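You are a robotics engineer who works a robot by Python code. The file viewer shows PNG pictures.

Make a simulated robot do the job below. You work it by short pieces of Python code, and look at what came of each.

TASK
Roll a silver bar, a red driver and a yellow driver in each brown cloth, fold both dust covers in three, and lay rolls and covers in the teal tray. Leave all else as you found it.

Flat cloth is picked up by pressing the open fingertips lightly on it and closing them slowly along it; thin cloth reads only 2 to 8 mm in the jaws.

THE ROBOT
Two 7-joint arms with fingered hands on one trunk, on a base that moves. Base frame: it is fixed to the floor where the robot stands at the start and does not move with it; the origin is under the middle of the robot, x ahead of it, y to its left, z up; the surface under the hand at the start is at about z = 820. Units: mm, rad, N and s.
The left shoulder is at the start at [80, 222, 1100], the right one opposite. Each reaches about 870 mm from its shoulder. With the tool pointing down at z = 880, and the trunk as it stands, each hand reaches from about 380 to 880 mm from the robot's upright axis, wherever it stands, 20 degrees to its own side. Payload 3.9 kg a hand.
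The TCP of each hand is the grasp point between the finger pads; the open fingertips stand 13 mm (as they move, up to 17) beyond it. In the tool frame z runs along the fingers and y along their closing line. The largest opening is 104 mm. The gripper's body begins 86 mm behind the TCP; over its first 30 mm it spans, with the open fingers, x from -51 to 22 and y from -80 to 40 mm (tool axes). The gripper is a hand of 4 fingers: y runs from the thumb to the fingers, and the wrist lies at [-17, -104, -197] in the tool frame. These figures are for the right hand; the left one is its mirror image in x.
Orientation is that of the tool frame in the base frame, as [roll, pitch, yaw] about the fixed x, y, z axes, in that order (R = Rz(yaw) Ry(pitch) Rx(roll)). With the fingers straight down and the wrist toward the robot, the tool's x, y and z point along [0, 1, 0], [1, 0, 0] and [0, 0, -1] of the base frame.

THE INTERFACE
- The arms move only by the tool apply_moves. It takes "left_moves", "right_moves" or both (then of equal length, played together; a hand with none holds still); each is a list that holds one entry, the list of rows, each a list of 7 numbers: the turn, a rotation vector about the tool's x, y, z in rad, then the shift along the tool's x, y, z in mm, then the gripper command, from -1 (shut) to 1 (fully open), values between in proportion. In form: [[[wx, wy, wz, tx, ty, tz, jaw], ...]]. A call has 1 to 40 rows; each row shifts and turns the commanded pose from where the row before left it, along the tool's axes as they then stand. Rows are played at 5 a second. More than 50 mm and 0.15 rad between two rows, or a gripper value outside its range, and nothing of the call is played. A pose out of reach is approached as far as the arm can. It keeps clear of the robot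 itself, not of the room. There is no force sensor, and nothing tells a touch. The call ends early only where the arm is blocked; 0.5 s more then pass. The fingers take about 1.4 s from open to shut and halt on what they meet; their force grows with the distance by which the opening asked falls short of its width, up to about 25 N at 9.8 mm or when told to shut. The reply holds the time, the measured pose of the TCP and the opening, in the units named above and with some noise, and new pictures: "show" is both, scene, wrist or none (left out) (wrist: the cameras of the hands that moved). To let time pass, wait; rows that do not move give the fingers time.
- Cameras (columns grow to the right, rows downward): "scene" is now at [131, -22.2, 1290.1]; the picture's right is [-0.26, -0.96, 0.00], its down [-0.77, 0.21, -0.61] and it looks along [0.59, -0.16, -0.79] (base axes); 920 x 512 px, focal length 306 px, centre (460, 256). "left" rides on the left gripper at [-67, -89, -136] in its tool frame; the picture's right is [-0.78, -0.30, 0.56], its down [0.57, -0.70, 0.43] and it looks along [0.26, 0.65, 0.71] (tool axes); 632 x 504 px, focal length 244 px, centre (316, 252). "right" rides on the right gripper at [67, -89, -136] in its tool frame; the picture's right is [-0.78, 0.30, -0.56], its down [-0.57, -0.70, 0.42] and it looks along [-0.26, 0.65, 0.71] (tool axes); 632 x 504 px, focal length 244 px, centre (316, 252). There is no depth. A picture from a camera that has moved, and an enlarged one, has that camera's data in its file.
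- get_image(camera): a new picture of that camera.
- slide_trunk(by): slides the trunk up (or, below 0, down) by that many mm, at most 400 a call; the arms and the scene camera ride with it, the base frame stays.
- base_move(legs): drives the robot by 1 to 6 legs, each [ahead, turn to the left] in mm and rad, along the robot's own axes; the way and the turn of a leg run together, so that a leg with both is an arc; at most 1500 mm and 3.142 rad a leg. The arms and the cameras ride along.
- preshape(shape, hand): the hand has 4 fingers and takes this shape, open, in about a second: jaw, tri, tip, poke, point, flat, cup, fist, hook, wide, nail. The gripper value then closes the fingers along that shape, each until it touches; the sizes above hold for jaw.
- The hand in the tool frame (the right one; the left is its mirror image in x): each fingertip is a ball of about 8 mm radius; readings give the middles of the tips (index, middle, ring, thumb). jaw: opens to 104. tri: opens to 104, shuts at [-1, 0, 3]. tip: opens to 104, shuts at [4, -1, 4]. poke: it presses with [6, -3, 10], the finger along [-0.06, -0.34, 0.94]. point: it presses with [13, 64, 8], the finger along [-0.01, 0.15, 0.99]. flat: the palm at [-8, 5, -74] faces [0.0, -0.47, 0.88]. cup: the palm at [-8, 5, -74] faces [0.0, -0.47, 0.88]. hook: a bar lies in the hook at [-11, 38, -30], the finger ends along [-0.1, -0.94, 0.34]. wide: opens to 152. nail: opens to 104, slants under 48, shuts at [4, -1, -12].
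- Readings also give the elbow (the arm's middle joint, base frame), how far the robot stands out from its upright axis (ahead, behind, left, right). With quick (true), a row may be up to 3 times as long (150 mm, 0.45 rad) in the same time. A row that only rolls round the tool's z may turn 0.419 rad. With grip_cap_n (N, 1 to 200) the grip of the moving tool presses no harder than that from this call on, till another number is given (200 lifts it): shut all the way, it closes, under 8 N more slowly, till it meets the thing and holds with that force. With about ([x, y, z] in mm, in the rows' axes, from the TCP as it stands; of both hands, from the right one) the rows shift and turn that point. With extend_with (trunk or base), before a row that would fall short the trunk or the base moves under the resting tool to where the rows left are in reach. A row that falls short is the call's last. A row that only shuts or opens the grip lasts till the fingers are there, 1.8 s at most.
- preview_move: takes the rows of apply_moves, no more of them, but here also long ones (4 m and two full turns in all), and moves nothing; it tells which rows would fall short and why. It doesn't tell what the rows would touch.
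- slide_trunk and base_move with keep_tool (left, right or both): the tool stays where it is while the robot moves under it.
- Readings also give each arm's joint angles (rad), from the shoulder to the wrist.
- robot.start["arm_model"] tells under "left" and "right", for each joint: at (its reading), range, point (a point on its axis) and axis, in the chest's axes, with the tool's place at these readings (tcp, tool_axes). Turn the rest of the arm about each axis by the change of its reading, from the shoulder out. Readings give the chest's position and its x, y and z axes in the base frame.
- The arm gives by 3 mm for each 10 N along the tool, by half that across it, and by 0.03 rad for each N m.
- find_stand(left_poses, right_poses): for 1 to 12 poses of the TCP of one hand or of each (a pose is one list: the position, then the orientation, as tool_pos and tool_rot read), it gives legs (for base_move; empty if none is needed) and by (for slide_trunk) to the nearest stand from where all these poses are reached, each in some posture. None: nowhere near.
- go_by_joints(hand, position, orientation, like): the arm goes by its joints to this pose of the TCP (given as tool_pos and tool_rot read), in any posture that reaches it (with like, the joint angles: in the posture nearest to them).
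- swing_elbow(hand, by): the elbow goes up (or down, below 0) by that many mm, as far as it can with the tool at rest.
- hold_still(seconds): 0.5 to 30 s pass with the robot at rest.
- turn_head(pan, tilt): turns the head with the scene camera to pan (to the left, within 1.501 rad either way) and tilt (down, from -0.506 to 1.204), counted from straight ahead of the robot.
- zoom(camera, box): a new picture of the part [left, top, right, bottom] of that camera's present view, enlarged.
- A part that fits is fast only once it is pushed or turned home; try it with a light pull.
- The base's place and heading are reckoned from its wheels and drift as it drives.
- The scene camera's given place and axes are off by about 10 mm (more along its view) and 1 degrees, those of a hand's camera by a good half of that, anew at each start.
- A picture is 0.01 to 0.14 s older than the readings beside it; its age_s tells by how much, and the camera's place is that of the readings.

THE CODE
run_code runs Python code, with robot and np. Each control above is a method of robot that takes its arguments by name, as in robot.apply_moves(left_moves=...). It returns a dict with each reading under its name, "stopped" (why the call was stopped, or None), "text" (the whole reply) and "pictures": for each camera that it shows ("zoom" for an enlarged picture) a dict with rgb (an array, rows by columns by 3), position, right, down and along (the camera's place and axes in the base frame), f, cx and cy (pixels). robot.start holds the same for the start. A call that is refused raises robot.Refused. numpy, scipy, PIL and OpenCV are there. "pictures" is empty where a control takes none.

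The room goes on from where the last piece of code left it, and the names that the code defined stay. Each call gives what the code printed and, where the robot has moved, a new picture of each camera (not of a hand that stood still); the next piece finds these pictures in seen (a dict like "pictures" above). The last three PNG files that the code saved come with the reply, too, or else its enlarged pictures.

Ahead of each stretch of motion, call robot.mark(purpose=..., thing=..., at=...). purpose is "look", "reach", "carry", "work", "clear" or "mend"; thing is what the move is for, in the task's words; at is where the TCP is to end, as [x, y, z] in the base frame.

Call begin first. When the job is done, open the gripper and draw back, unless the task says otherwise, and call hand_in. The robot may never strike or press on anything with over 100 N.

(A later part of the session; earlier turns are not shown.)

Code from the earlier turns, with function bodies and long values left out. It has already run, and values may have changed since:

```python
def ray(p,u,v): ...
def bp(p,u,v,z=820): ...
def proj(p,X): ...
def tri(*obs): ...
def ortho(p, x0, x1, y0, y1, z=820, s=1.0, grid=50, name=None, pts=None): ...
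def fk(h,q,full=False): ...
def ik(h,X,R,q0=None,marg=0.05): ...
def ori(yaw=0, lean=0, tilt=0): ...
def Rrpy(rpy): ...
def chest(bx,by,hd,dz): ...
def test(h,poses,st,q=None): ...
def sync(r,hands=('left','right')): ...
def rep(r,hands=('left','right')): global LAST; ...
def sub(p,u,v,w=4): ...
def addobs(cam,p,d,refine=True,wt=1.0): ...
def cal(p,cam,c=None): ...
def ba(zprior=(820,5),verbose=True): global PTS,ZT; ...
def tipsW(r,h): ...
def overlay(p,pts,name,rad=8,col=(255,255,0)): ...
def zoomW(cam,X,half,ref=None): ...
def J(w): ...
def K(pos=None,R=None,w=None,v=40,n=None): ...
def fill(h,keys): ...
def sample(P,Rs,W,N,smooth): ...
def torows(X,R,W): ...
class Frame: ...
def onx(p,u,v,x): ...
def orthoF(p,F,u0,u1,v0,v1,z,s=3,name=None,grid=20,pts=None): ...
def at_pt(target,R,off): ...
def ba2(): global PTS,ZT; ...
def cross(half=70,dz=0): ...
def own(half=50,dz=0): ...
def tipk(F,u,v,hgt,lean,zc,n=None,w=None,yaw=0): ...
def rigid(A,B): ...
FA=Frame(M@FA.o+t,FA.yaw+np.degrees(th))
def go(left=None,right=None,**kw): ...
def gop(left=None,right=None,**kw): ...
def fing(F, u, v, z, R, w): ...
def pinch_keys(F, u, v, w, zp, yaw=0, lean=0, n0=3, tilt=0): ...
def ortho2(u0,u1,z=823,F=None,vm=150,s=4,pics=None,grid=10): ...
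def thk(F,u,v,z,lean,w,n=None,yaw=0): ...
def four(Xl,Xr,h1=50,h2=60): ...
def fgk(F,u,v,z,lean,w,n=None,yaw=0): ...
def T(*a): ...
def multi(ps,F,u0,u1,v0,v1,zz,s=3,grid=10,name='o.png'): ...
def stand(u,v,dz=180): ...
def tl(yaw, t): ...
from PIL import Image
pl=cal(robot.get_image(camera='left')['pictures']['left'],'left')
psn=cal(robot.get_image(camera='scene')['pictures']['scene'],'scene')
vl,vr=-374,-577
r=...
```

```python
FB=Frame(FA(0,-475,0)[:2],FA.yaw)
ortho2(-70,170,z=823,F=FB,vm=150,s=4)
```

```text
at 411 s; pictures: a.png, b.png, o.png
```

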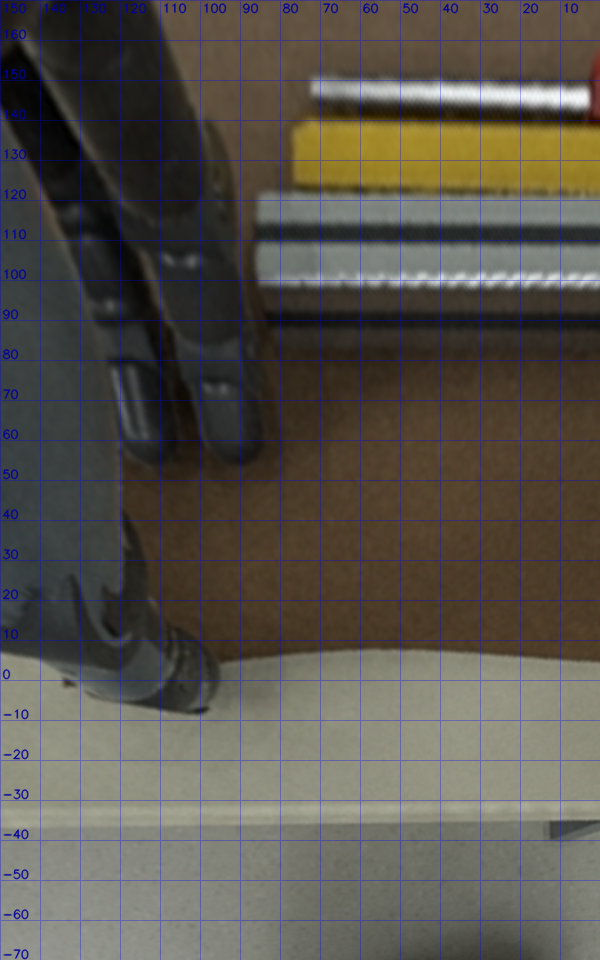

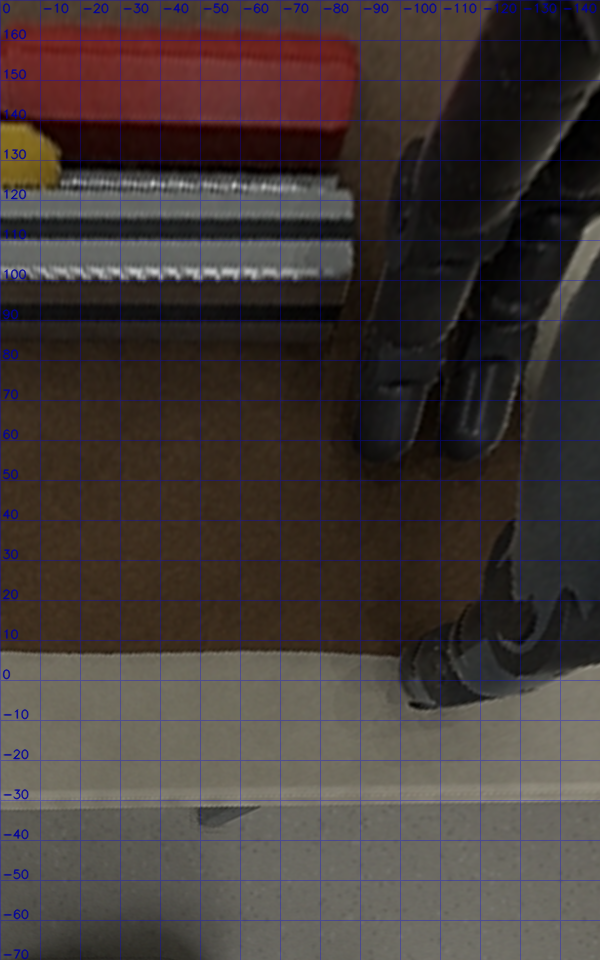

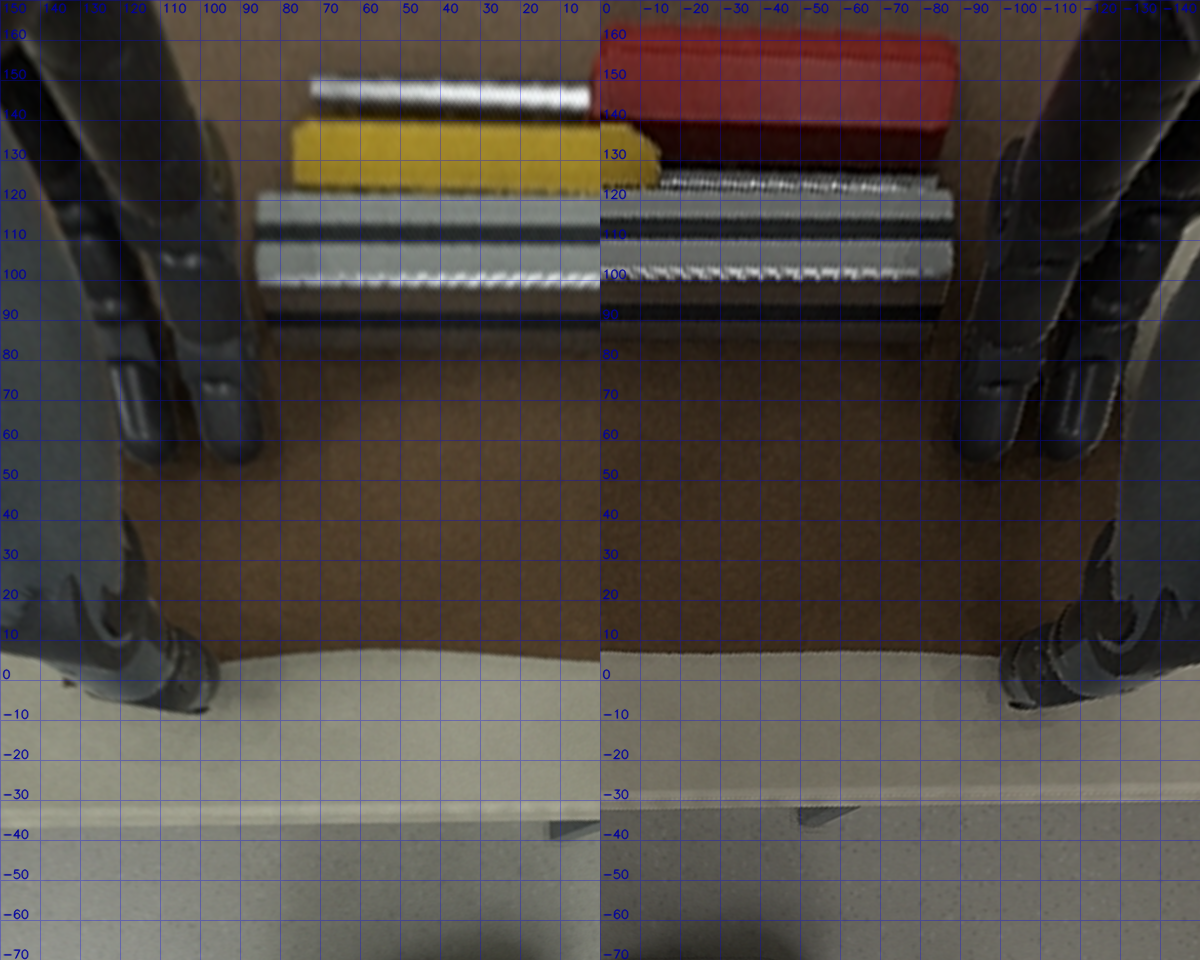

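```python
robot.mark(purpose='work',thing='brown cloth',at=list(map(float,fgk(FB,2,101,823.5,6,44)['pos'])))
r=gop(left=[fgk(FB,58,101,823.5,6,44,n=1),fgk(FB,1.5,101,823.5,6,44,n=8)],
      right=[fgk(FB,58,-102,828,6,44,n=1),fgk(FB,2,-102,828,6,44,n=8)])
import os
def o2(u0,u1,z=823,F=None,vm=150,s=4,grid=10,pics=None):
    F=F or FB;pics=pics or {h:robot.get_image(camera=h)['pictures'][h] for h in('left','right')}
    orthoF(cal(pics['left'],'left'),F,u0,u1,0,vm,z,s=s,name='/tmp/a.jpg',grid=grid)
    orthoF(cal(pics['right'],'right'),F,u0,u1,-vm,0,z,s=s,name='/tmp/b.jpg',grid=grid)
    Image.fromarray(np.hstack([np.array(Image.open('/tmp/a.jpg').convert('RGB')),np.array(Image.open('/tmp/b.jpg').convert('RGB'))])).save('o.png')
o2(-90,120)
```

```text
t 413.5 stopped None chest [-163.0, -506.6, 1276.6]
  left [ 241.4 -490.2  833.5] d [ 2.6  -1.04  2.89] dR [-0.3 -0.4 -0.2] w 44.4 elb [42.1, -135.0, 1057.2] q [0.234, 0.75, -1.164, 2.135, -0.044, -1.353, 1.346]
    tips [[-8.7, 28.9, 3.9], [11.1, 29.8, 4.4], [31.7, 30.0, 0.9], [-0.2, -31.2, 3.1]] z [826.8, 826.2, 829.6, 833.5]
  right [ 211.  -689.3  838. ] d [0.55 0.88 2.89] dR [ 0.1 -0.6 -0.1] w 43.2 elb [-186.8, -844.1, 1013.1] q [-0.227, 0.475, -0.714, 2.164, -0.185, -1.281, 0.813]
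    tips [[9.1, 28.9, 3.8], [-10.6, 29.9, 4.4], [-31.4, 29.3, 0.9], [0.7, -31.2, 3.9]] z [831.5, 830.8, 834.2, 837.1]
at 414 s; pictures: scene, right, left, o.png
```

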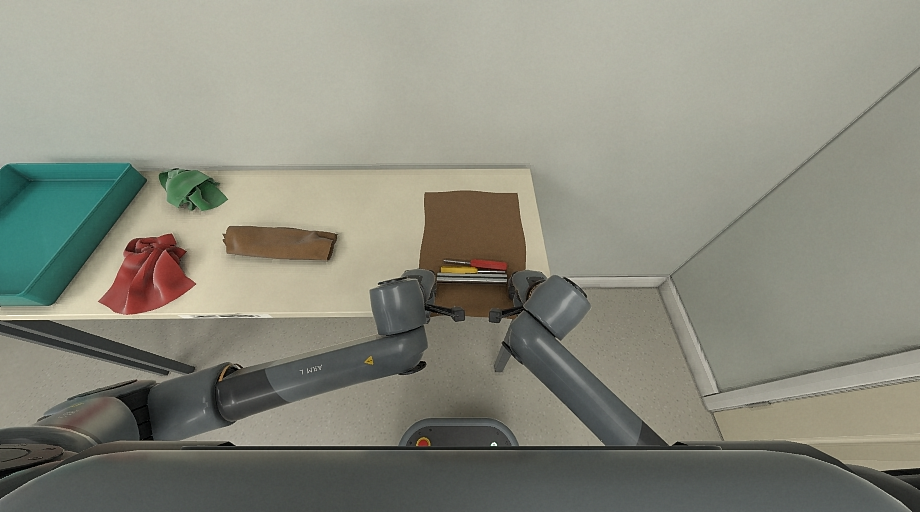

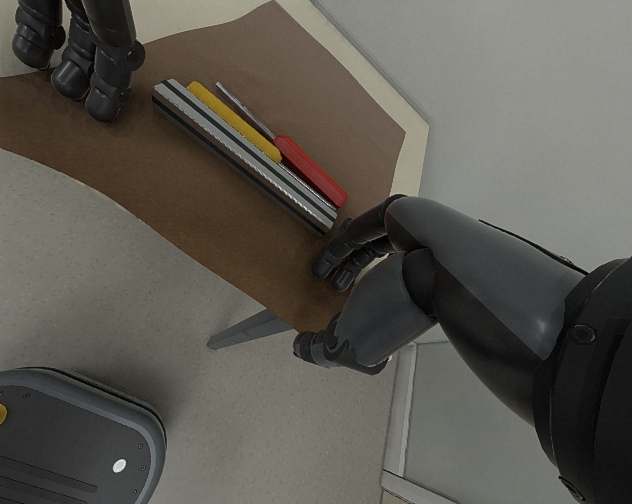

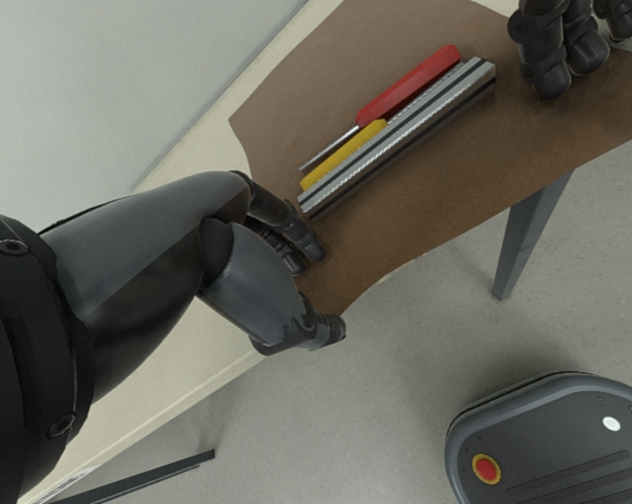

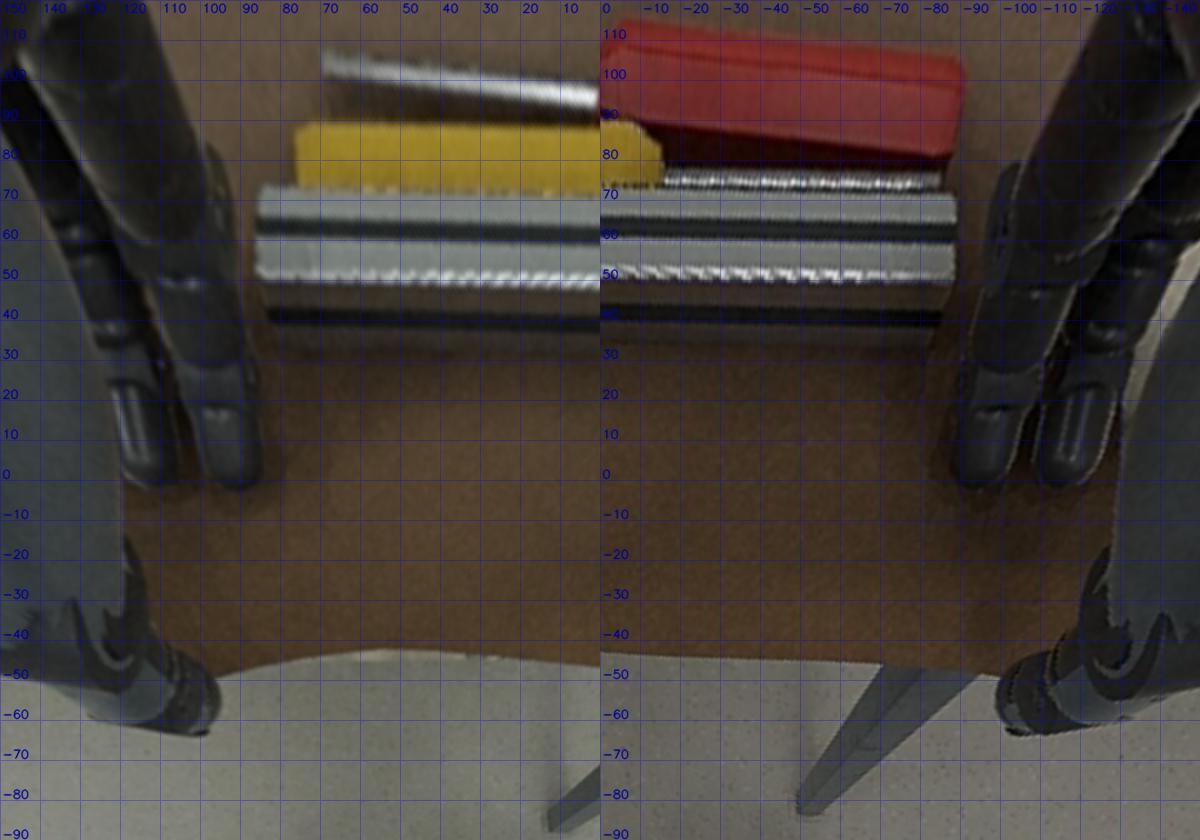

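```python
EL,ER=-33,-30
robot.mark(purpose='reach',thing='brown cloth near edge',at=list(map(float,thk(FB,EL-11,103,790,-40,60)['pos'])))
r=gop(left=[fgk(FB,1,102,834,2,54,n=2),fgk(FB,-1,103,838,-18,62),thk(FB,EL-25,103,788,-40,60),thk(FB,EL-11,103,790,-40,60,n=2)],
      right=[fgk(FB,2,-103,838,2,54,n=2),fgk(FB,1,-104,842,-18,62),thk(FB,ER-25,-104,792,-40,60),thk(FB,ER-11,-104,794,-40,60,n=2)])
four(FB(EL-10,103,812),FB(ER-10,-104,812),50,60)
```

```text
t 416.8 stopped None chest [-162.1, -506.8, 1276.5]
  left [ 253.  -489.4  817. ] d [ 2.17 -0.53 -0.37] dR [-0.   0.1  0.1] w 61.0 elb [0.2, -135.0, 1042.1] q [0.108, 0.717, -1.365, 1.726, -1.222, -1.23, 2.049]
    tips [[-10.7, 36.8, 4.3], [11.1, 38.3, 3.8], [32.2, 37.2, 1.1], [-0.3, -39.2, 2.5]] z [837.3, 838.6, 840.0, 789.9]
  right [ 225.2 -695.3  819.9] d [ 0.81 -1.1  -1.47] dR [ 0.2 -0.2 -0. ] w 59.8 elb [-253.0, -842.9, 1036.9] q [-0.45, 0.525, -0.67, 1.759, -1.724, -0.646, 2.089]
    tips [[10.2, 37.4, 4.5], [-10.4, 38.3, 4.5], [-32.1, 37.4, 0.3], [0.1, -38.2, 2.4]] z [840.6, 841.1, 843.7, 793.4]
at 417 s; pictures: scene, right, left, x.png
```

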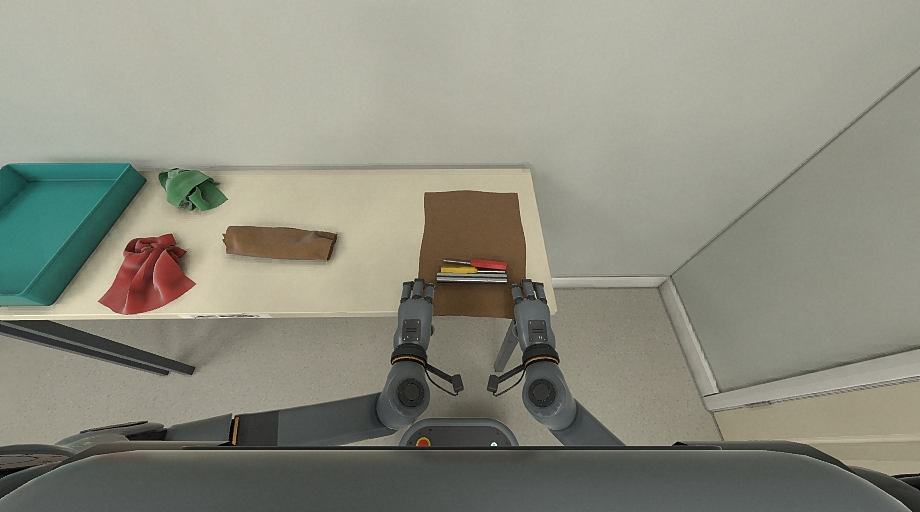

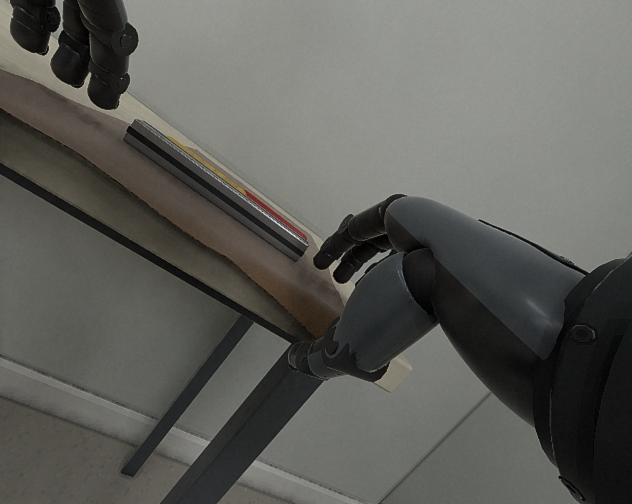

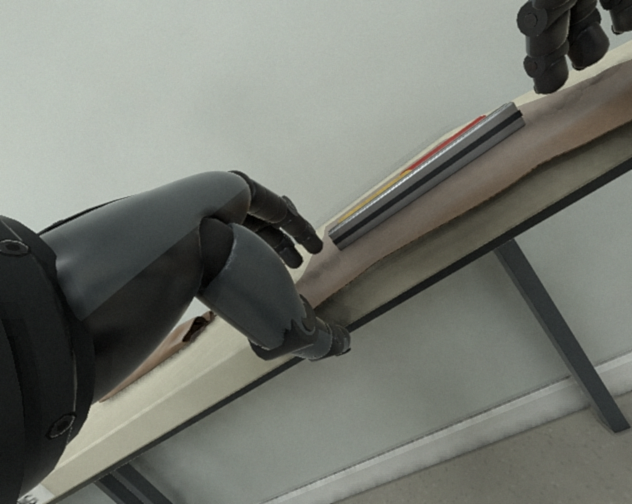

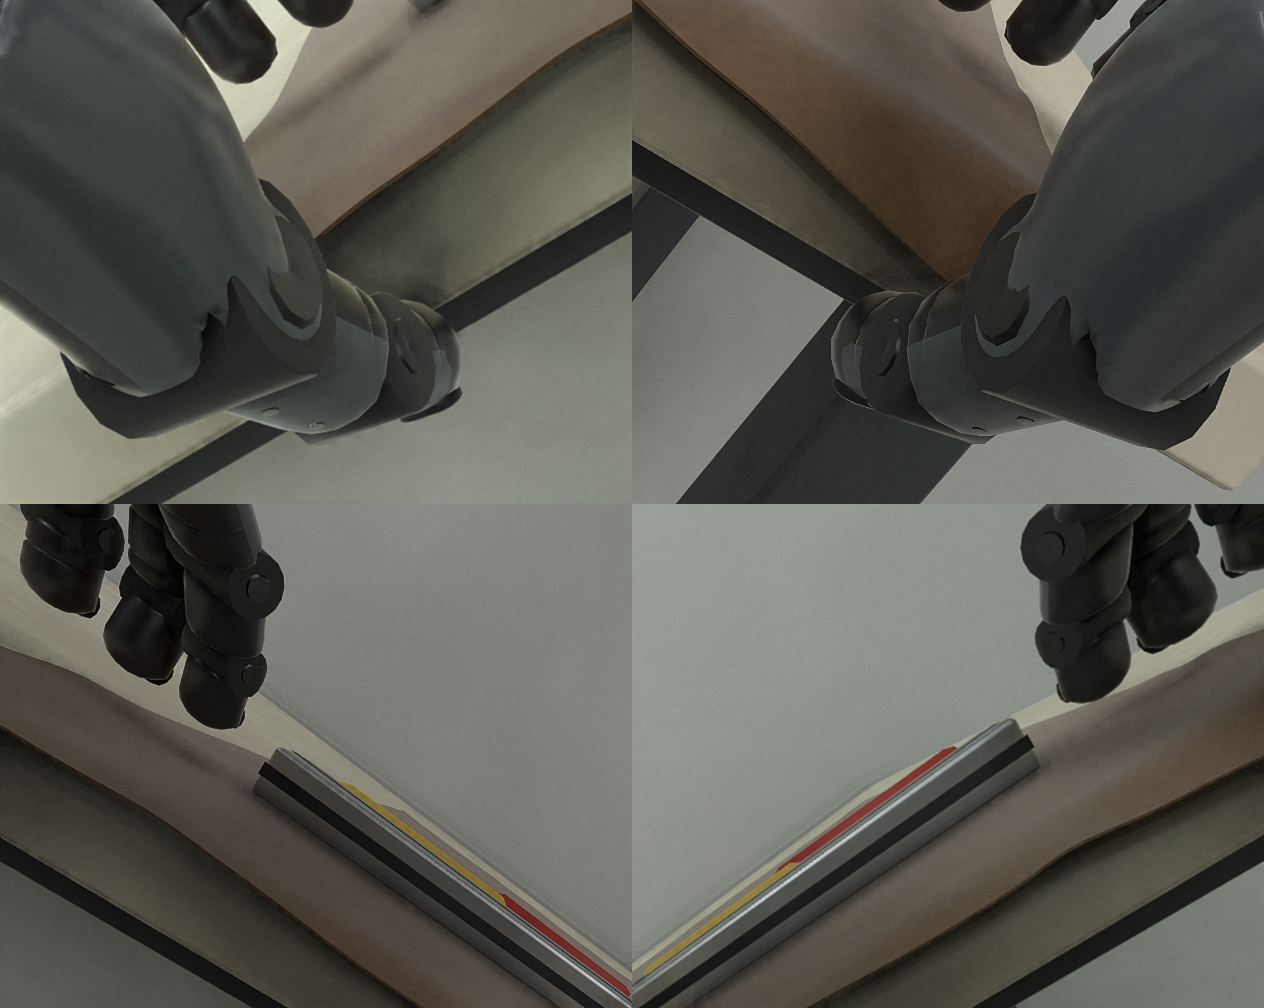

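```python
zl=zoomW('left',FB(EL-10,103,812),50);zr=zoomW('right',FB(ER-10,-104,812),50)
def ray(p,x,y):
    d=np.array(p['along'])+np.array(p['right'])*(x-p['cx'])/p['f']+np.array(p['down'])*(y-p['cy'])/p['f']
    return np.array(p['position']),d/np.linalg.norm(d)
def onu(p,x,y,F,u):
    o,d=ray(p,x,y);a=F.inv(o);b=F.inv(o+d)-a;t=(u-a[0])/b[0];return (a+t*b).round(1)
print(FB.inv(zr['position']),FB.inv(zl['position']))
for uu in(-38,-42,-46,-50):
    print(uu,'R',onu(zr,308,282,FB,uu),onu(zr,200,175,FB,uu),'L',onu(zl,320,236,FB,uu))
print('table underside edge R',onu(zr,100,203,FB,-30),'L',onu(zl,550,242,FB,-33))
```

```text
[-171.08  -36.    869.26] [-175.63   41.1   861.27]
-38 R [ -38.  -106.5  806.2] [-38.  -80.8 811.8] L [-38.  103.1 812.5]
-42 R [ -42.  -104.4  808.1] [-42.  -79.4 813.5] L [-42.  101.3 813.9]
-46 R [ -46.  -102.3  810. ] [-46.  -78.1 815.2] L [-46.   99.5 815.4]
-50 R [ -50.  -100.2  811.9] [-50.  -76.7 817. ] L [-50.   97.7 816.8]
table underside edge R [-30.  -73.1 795.2] L [-33.   74.5 788.4]
at 417 s; pictures: 991_zoom.png, 993_zoom.png
```

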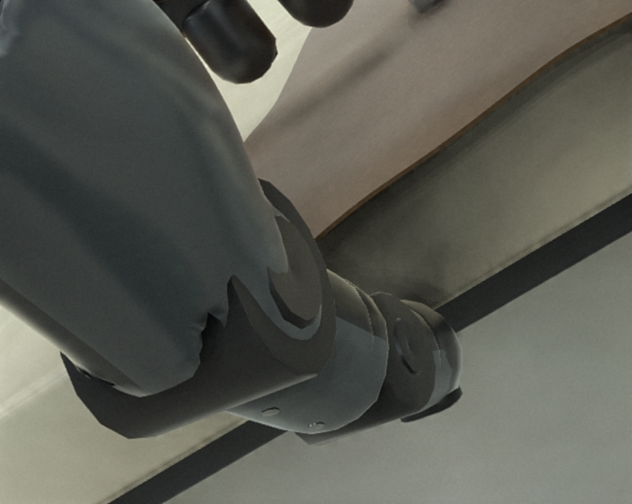

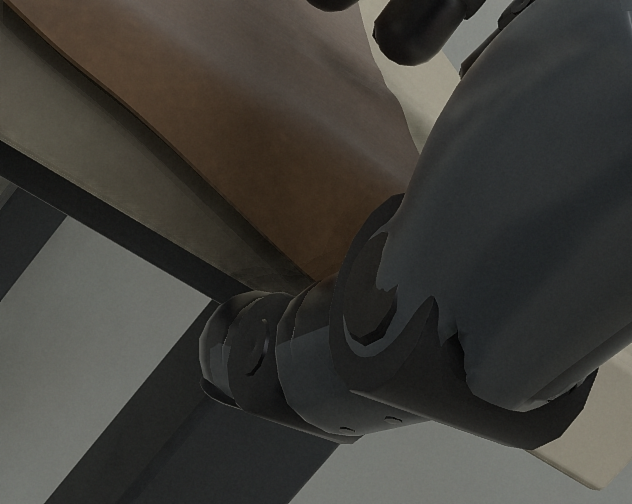

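```python
robot.mark(purpose='reach',thing='brown cloth near edge',at=list(map(float,thk(FB,EL-6,103,829,-24,2)['pos'])))
r=gop(left=[thk(FB,EL-11.5,103,812,-36,42,n=4),thk(FB,EL-6.5,103,824,-28,26,n=3)],
      right=[thk(FB,ER-10,-104,817,-36,42,n=4),thk(FB,ER-5,-104,829,-28,26,n=3)])
four(FB(EL-5,103,832),FB(ER-5,-104,835),50,60)
```

```text
t 418.7 stopped None chest [-161.9, -506.4, 1276.8]
  left [ 246.8 -488.1  836.1] d [ 1.35 -0.   -0.88] dR [-0.3  0.   0.1] w 27.6 elb [-3.8, -122.1, 1051.1] q [0.086, 0.771, -1.309, 1.943, -0.948, -1.19, 1.803]
    tips [[-7.9, 17.5, 2.6], [10.8, 21.4, 3.0], [31.2, 18.4, 0.5], [0.4, -18.9, 1.2]] z [842.1, 843.4, 844.1, 826.2]
  right [ 221.4 -694.6  840.9] d [ 0.9  -0.96 -1.08] dR [-0.3  0.   0.2] w 31.7 elb [-280.0, -795.9, 1036.1] q [-0.567, 0.377, -0.611, 1.96, -1.196, -0.531, 1.386]
    tips [[9.7, 19.5, 4.9], [-11.2, 22.1, 3.6], [-30.8, 19.3, 0.6], [0.4, -25.1, 2.3]] z [845.7, 848.2, 849.6, 827.1]
at 419 s; pictures: scene, right, left, x.png
```

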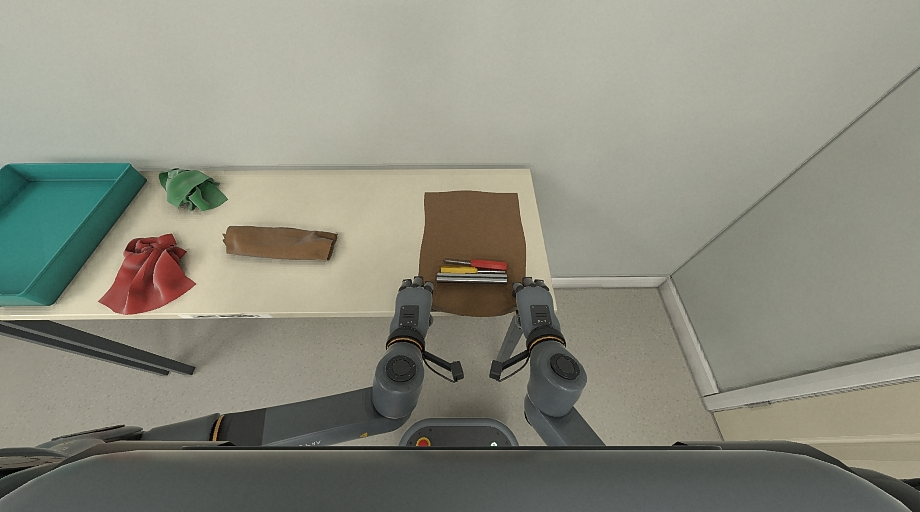

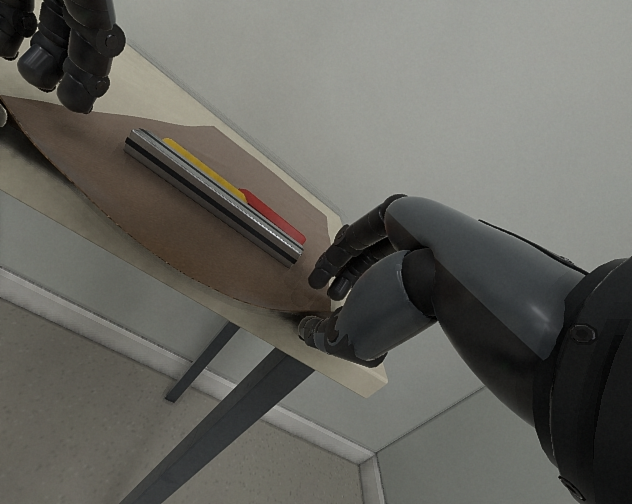

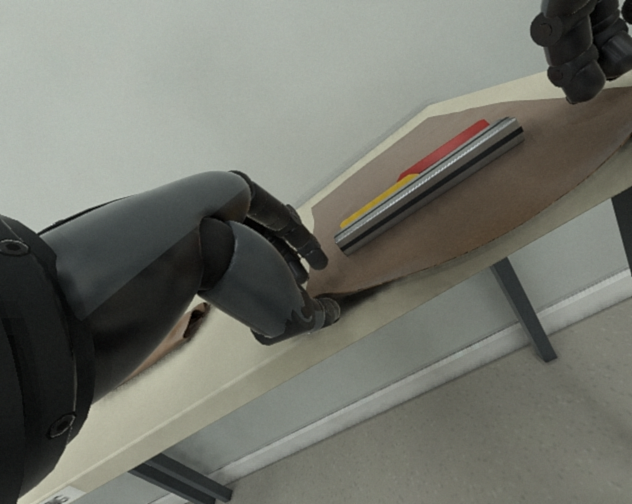

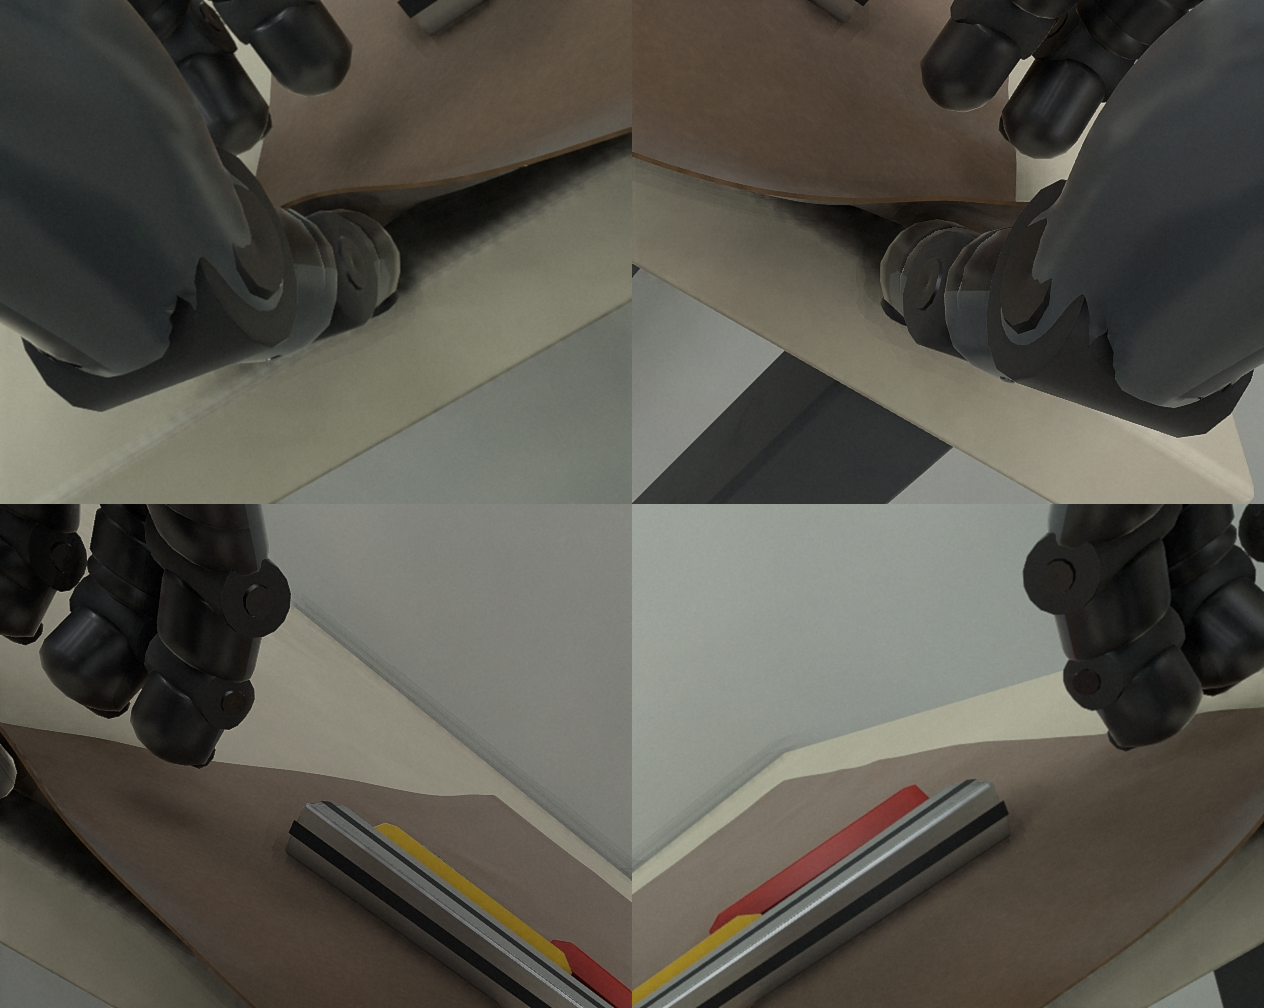

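```python
r=gop(left=[thk(FB,EL-1,103,828,-26,16,n=2),thk(FB,EL+1,103,829.5,-24,2,n=3),K(w=0,n=2)],
      right=[thk(FB,ER+0,-104,833.5,-26,16,n=2),thk(FB,ER+2,-104,835.5,-24,2,n=3),K(w=0,n=2)],grip_cap_n=15)
four(FB(EL+5,103,835),FB(ER+5,-104,838),50,60)
```

```text
t 421.4 stopped None chest [-161.9, -506.7, 1276.8]
  left [ 245.  -488.4  836.5] d [ 2.12 -0.67  0.19] dR [-0.3  0.2  0.1] w 0.0 elb [-2.9, -121.1, 1052.1] q [0.087, 0.775, -1.292, 1.986, -0.846, -1.189, 1.731]
    tips [[-7.2, 4.9, 5.4], [10.6, 2.8, 5.0], [29.2, 0.2, 1.3], [0.9, -8.9, 3.7]] z [833.6, 833.0, 835.2, 829.5]
  right [ 218.1 -693.9  841.2] d [ 0.67 -0.7  -1.11] dR [-0.2 -0.1  0.2] w 0.0 elb [-276.1, -802.0, 1034.9] q [-0.548, 0.396, -0.646, 2.009, -1.016, -0.609, 1.229]
    tips [[6.8, 3.6, 5.7], [-10.2, 3.9, 5.9], [-29.2, -0.3, 0.0], [-1.0, -6.4, 3.3]] z [837.4, 837.4, 841.2, 835.6]
at 426 s; pictures: scene, right, left, x.png
```

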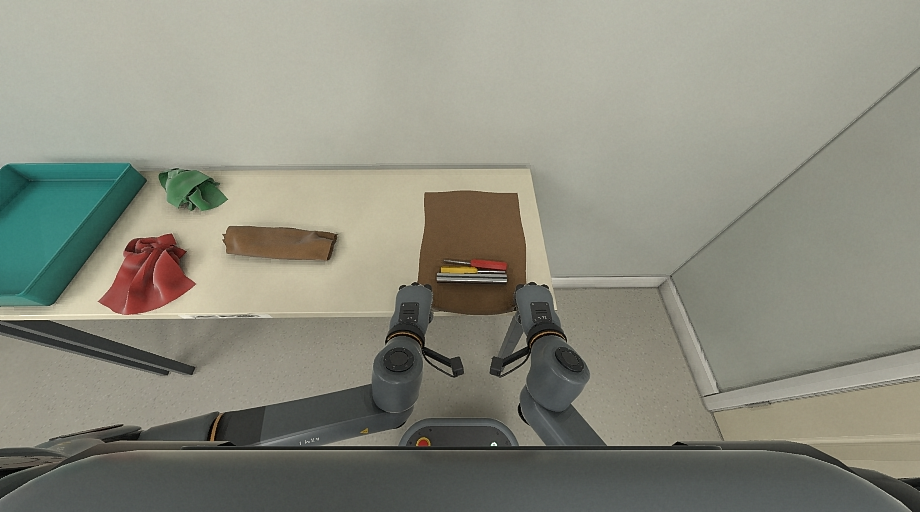

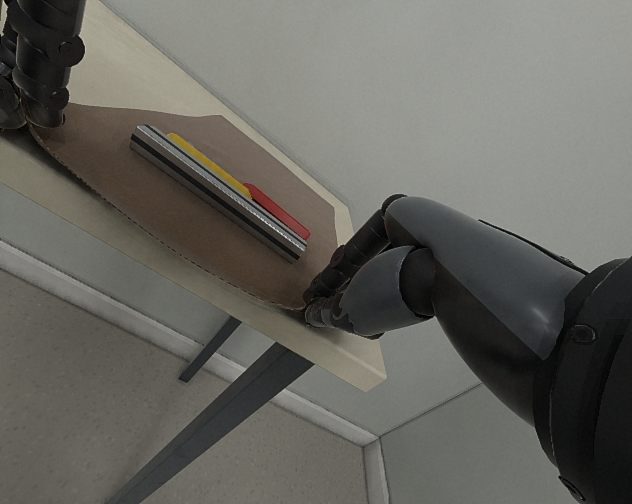

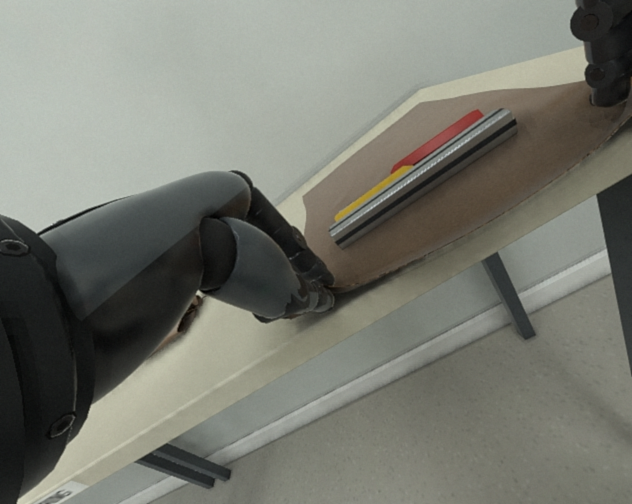

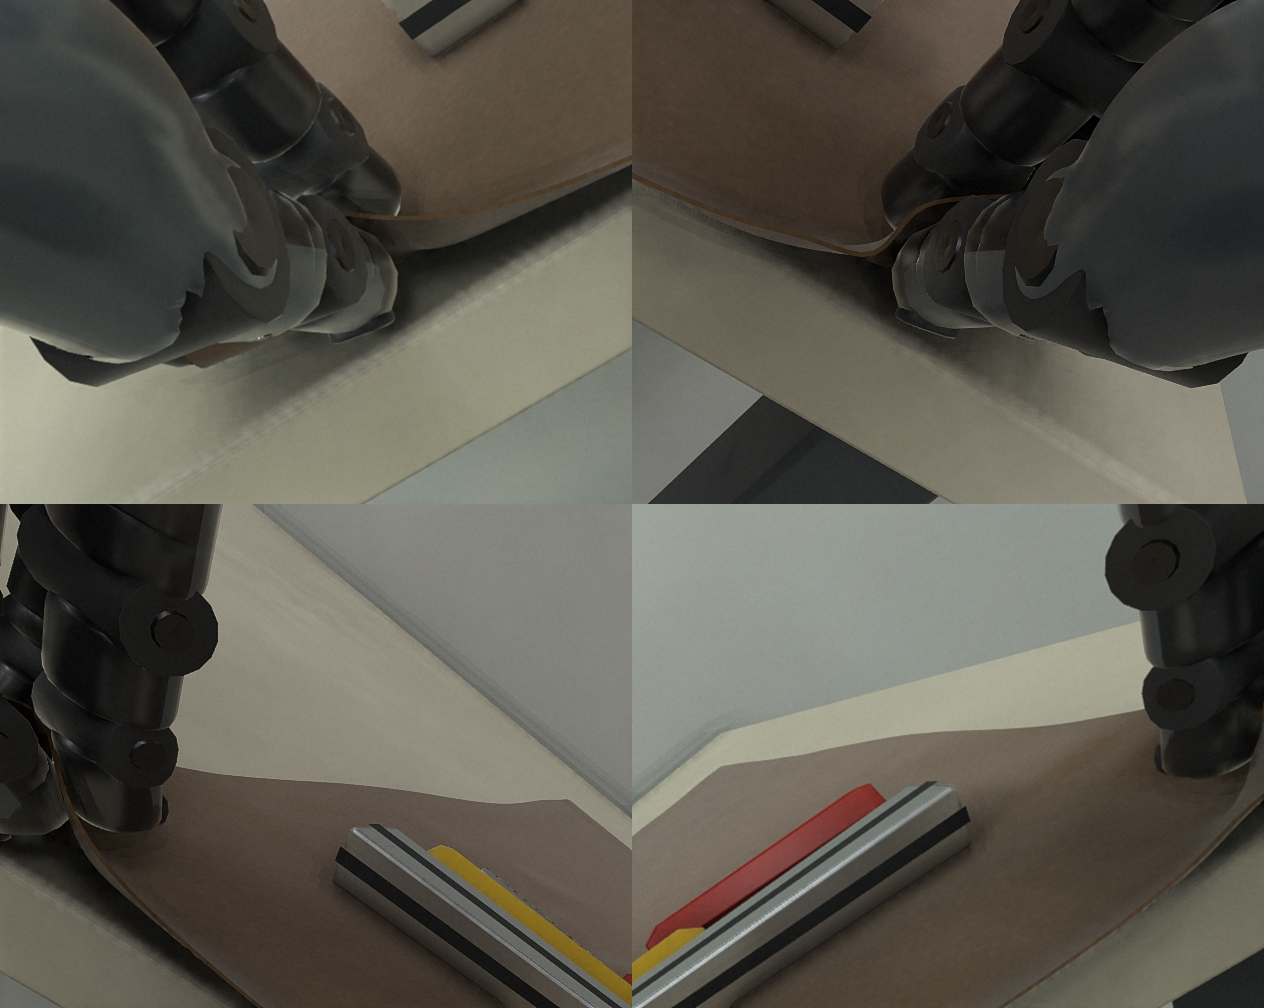

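```python
def kk(u,z,lean,w=None,n=None,vl=103,vr=-104,dz=4.5,du=1.5,F=None):
    F=F or FB
    return K(F(u,vl,z),F.R(0,lean),w,n=n),K(F(u+du,vr,z+dz),F.R(0,lean),w,n=n)
ks=[kk(-15,860,-15),kk(9,881,0),kk(41,886,15),kk(66,872,30),kk(77,853,40)]
robot.mark(purpose='work',thing='brown cloth flap over the tools',at=list(map(float,ks[-1][0]['pos'])))
r=gop(left=[k[0] for k in ks],right=[k[1] for k in ks])
o2(-20,160,z=845)
```

```text
t 428.9 stopped None chest [-161.7, -506.7, 1277.3]
  left [ 344.6 -502.7  853. ] d [ 1.66 -0.61  0.  ] dR [-0.2  0.1  0.2] w 0.0 elb [153.1, -235.1, 1083.1] q [0.658, 0.476, -0.871, 1.545, 0.848, -1.634, 0.918]
    tips [[-7.5, 4.2, 4.2], [11.0, 1.8, 4.9], [29.2, 0.2, 1.3], [2.2, -7.0, 3.7]] z [847.1, 848.0, 851.8, 854.7]
  right [ 315.8 -707.8  856.3] d [ 0.79 -0.6  -1.2 ] dR [ 0.  -0.1 -0. ] w 0.0 elb [19.1, -799.0, 1029.0] q [0.419, 0.225, -0.436, 1.529, 0.421, -1.833, 0.559]
    tips [[7.4, 3.0, 4.4], [-10.2, 3.9, 5.9], [-29.2, -0.3, 0.0], [-1.0, -6.4, 3.3]] z [851.0, 849.3, 856.5, 857.9]
at 430 s; pictures: scene, right, left, o.png
```

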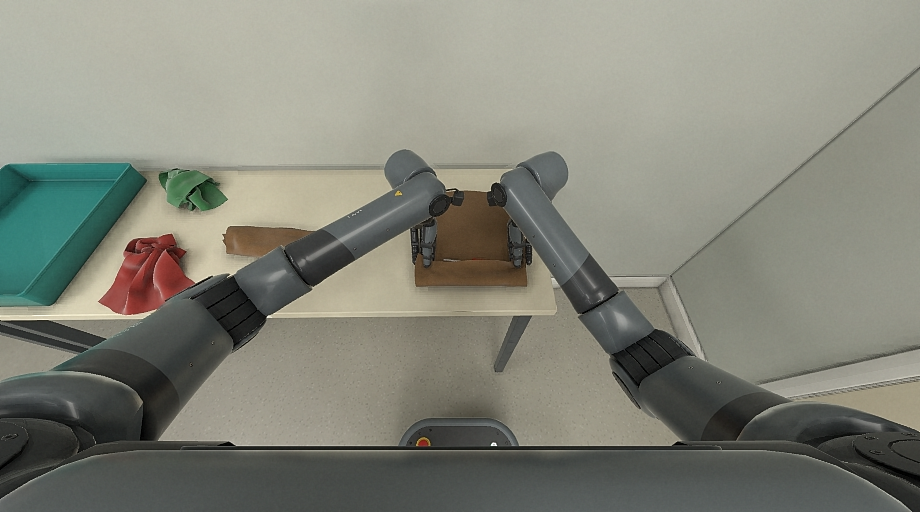

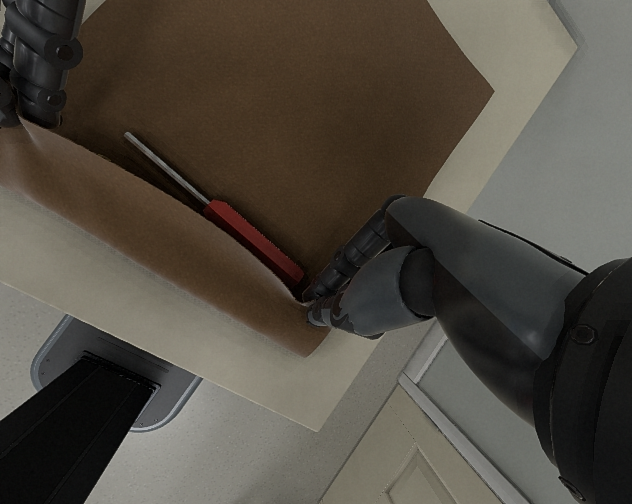

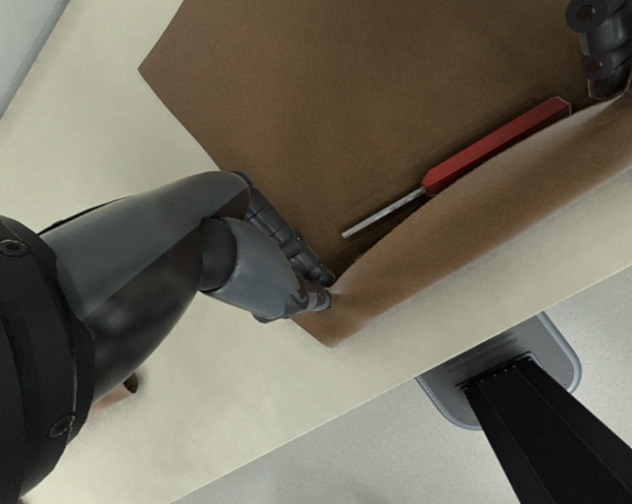

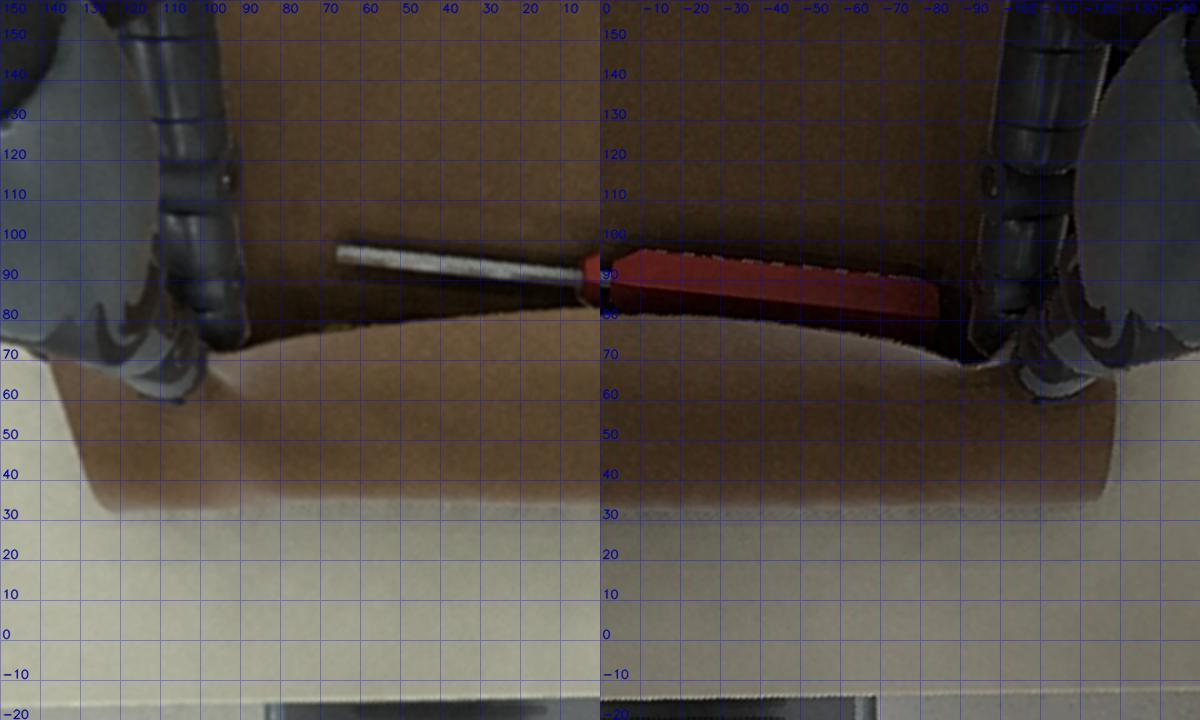

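```python
a=kk(84,850,40,n=2);b=kk(87,848,40,14,n=3);c=kk(112,856,38,16,n=3);d=kk(135,880,30,30,n=2);e=kk(255,885,6,43,vl=104,vr=-104)
robot.mark(purpose='work',thing='brown cloth flap over the tools',at=list(map(float,a[0]['pos'])))
r=gop(left=[a[0]],right=[a[1]],quiet=True)
robot.mark(purpose='reach',thing='brown cloth far corners',at=list(map(float,FB(290,104,828))))
r=gop(left=[k[0] for k in(b,c,d,e)],right=[k[1] for k in(b,c,d,e)])
o2(10,350,z=823,s=3)
```

```text
t 436.4 stopped None chest [-161.2, -506.9, 1277.1]
  left [ 521.9 -526.9  883.6] d [ 2.63 -0.51 -1.4 ] dR [-0.4  0.2 -0.2] w 43.2 elb [182.9, -262.1, 1109.1] q [0.812, 0.435, -0.932, 1.274, 0.482, -1.14, 0.93]
    tips [[-9.3, 30.4, 3.3], [10.3, 29.1, 4.0], [31.9, 29.4, 1.3], [0.1, -30.6, 3.0]] z [877.1, 876.5, 879.0, 883.9]
  right [ 492.1 -733.8  887.7] d [ 0.89 -1.3  -1.8 ] dR [0.  0.2 0.3] w 40.9 elb [66.0, -802.1, 1061.0] q [0.607, 0.25, -0.471, 1.281, 0.218, -1.236, 0.565]
    tips [[9.2, 29.1, 3.7], [-11.1, 29.1, 4.4], [-32.0, 29.4, 0.2], [-0.1, -30.0, 2.7]] z [880.9, 880.2, 884.3, 888.3]
at 436 s; pictures: scene, right, left, o.png
```

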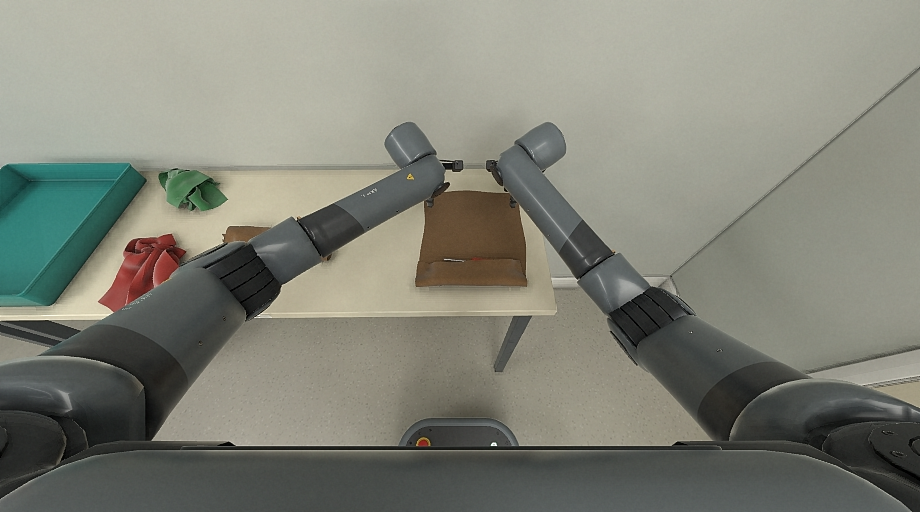

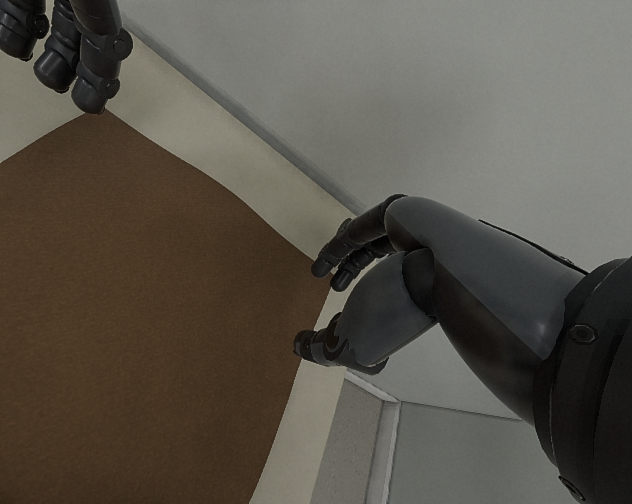

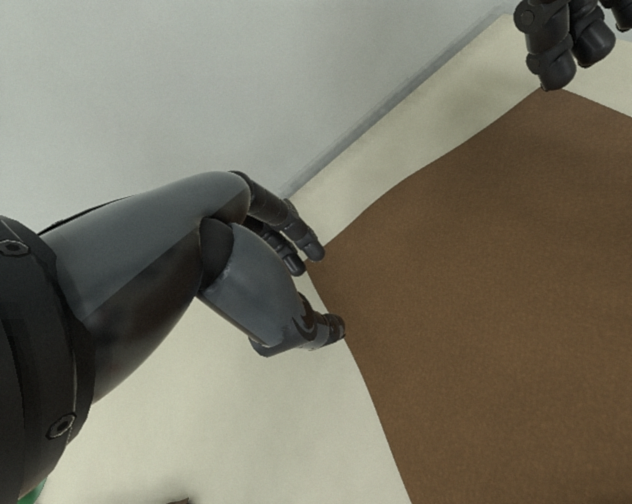

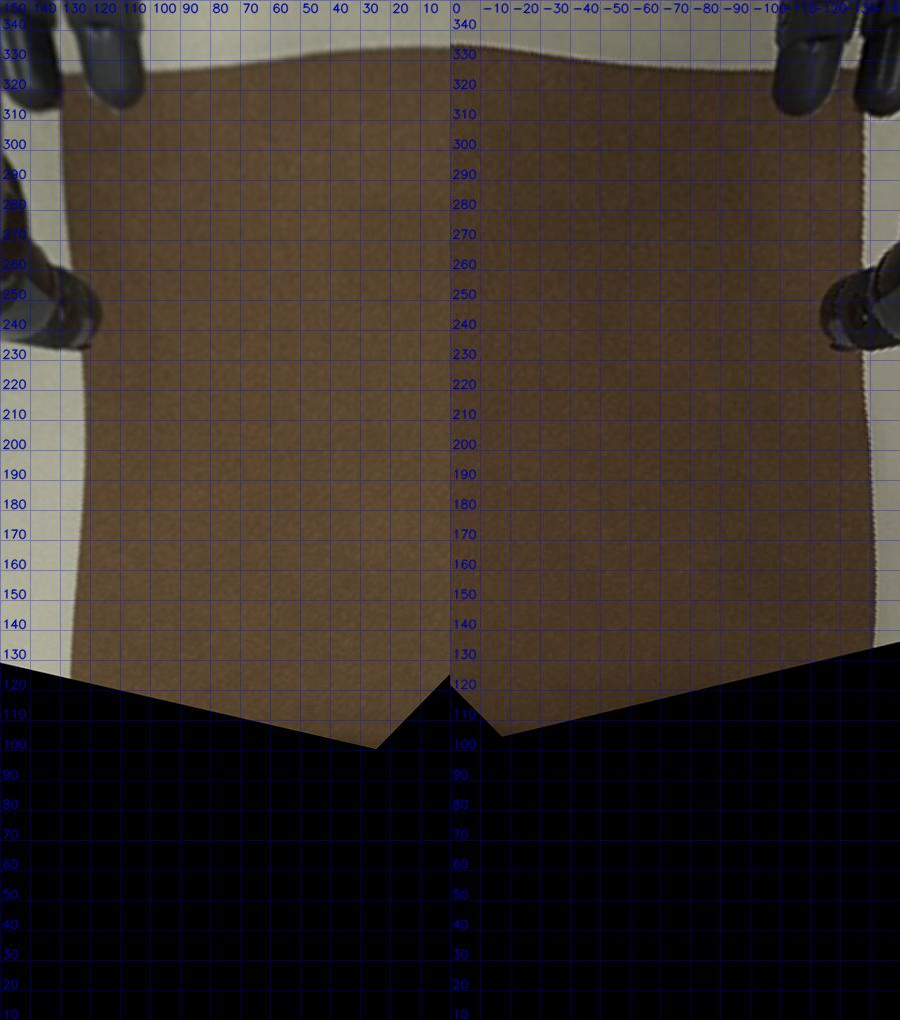

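```python
kl=pinch_keys(FB,256,104,43,828,0,1.4);kr=pinch_keys(FB,258,-113,43,832,0,0.2)
def up(k,dz,n=None): return K(k['pos']+np.array([0,0,dz]),k['R'],k['w'],n=n)
r=gop(left=[up(kl[0],16,3),kl[0]],right=[up(kr[0],16,3),kr[0]])
o2(230,350,z=823,s=4)
p=zoomW('scene',FB(70,0,835),110);Image.fromarray(p['rgb']).save('x.png')
```

```text
t 438.1 stopped None chest [-164.4, -506.0, 1277.4]
  left [ 552.2 -532.3  832. ] d [ 2.24 -1.5   4.  ] dR [-0.2 -0.5 -0.2] w 43.0 elb [180.9, -297.9, 1103.0] q [0.833, 0.312, -0.991, 0.972, 0.38, -0.883, 0.96]
    tips [[-9.6, 29.2, 3.6], [10.3, 29.1, 4.0], [31.9, 29.4, 1.3], [0.1, -30.6, 3.0]] z [828.0, 827.5, 830.1, 829.5]
  right [ 522.3 -746.8  837.1] d [ 1.19 -0.92  5.1 ] dR [ 0.  -0.4  0.3] w 42.3 elb [72.9, -792.0, 1064.0] q [0.634, 0.218, -0.508, 1.031, 0.152, -0.93, 0.599]
    tips [[9.2, 29.1, 3.7], [-10.7, 28.4, 2.5], [-32.0, 29.4, 0.2], [-0.1, -30.0, 2.7]] z [833.5, 834.7, 837.0, 834.3]
at 438 s; pictures: scene, right, left, o.png, x.png
```

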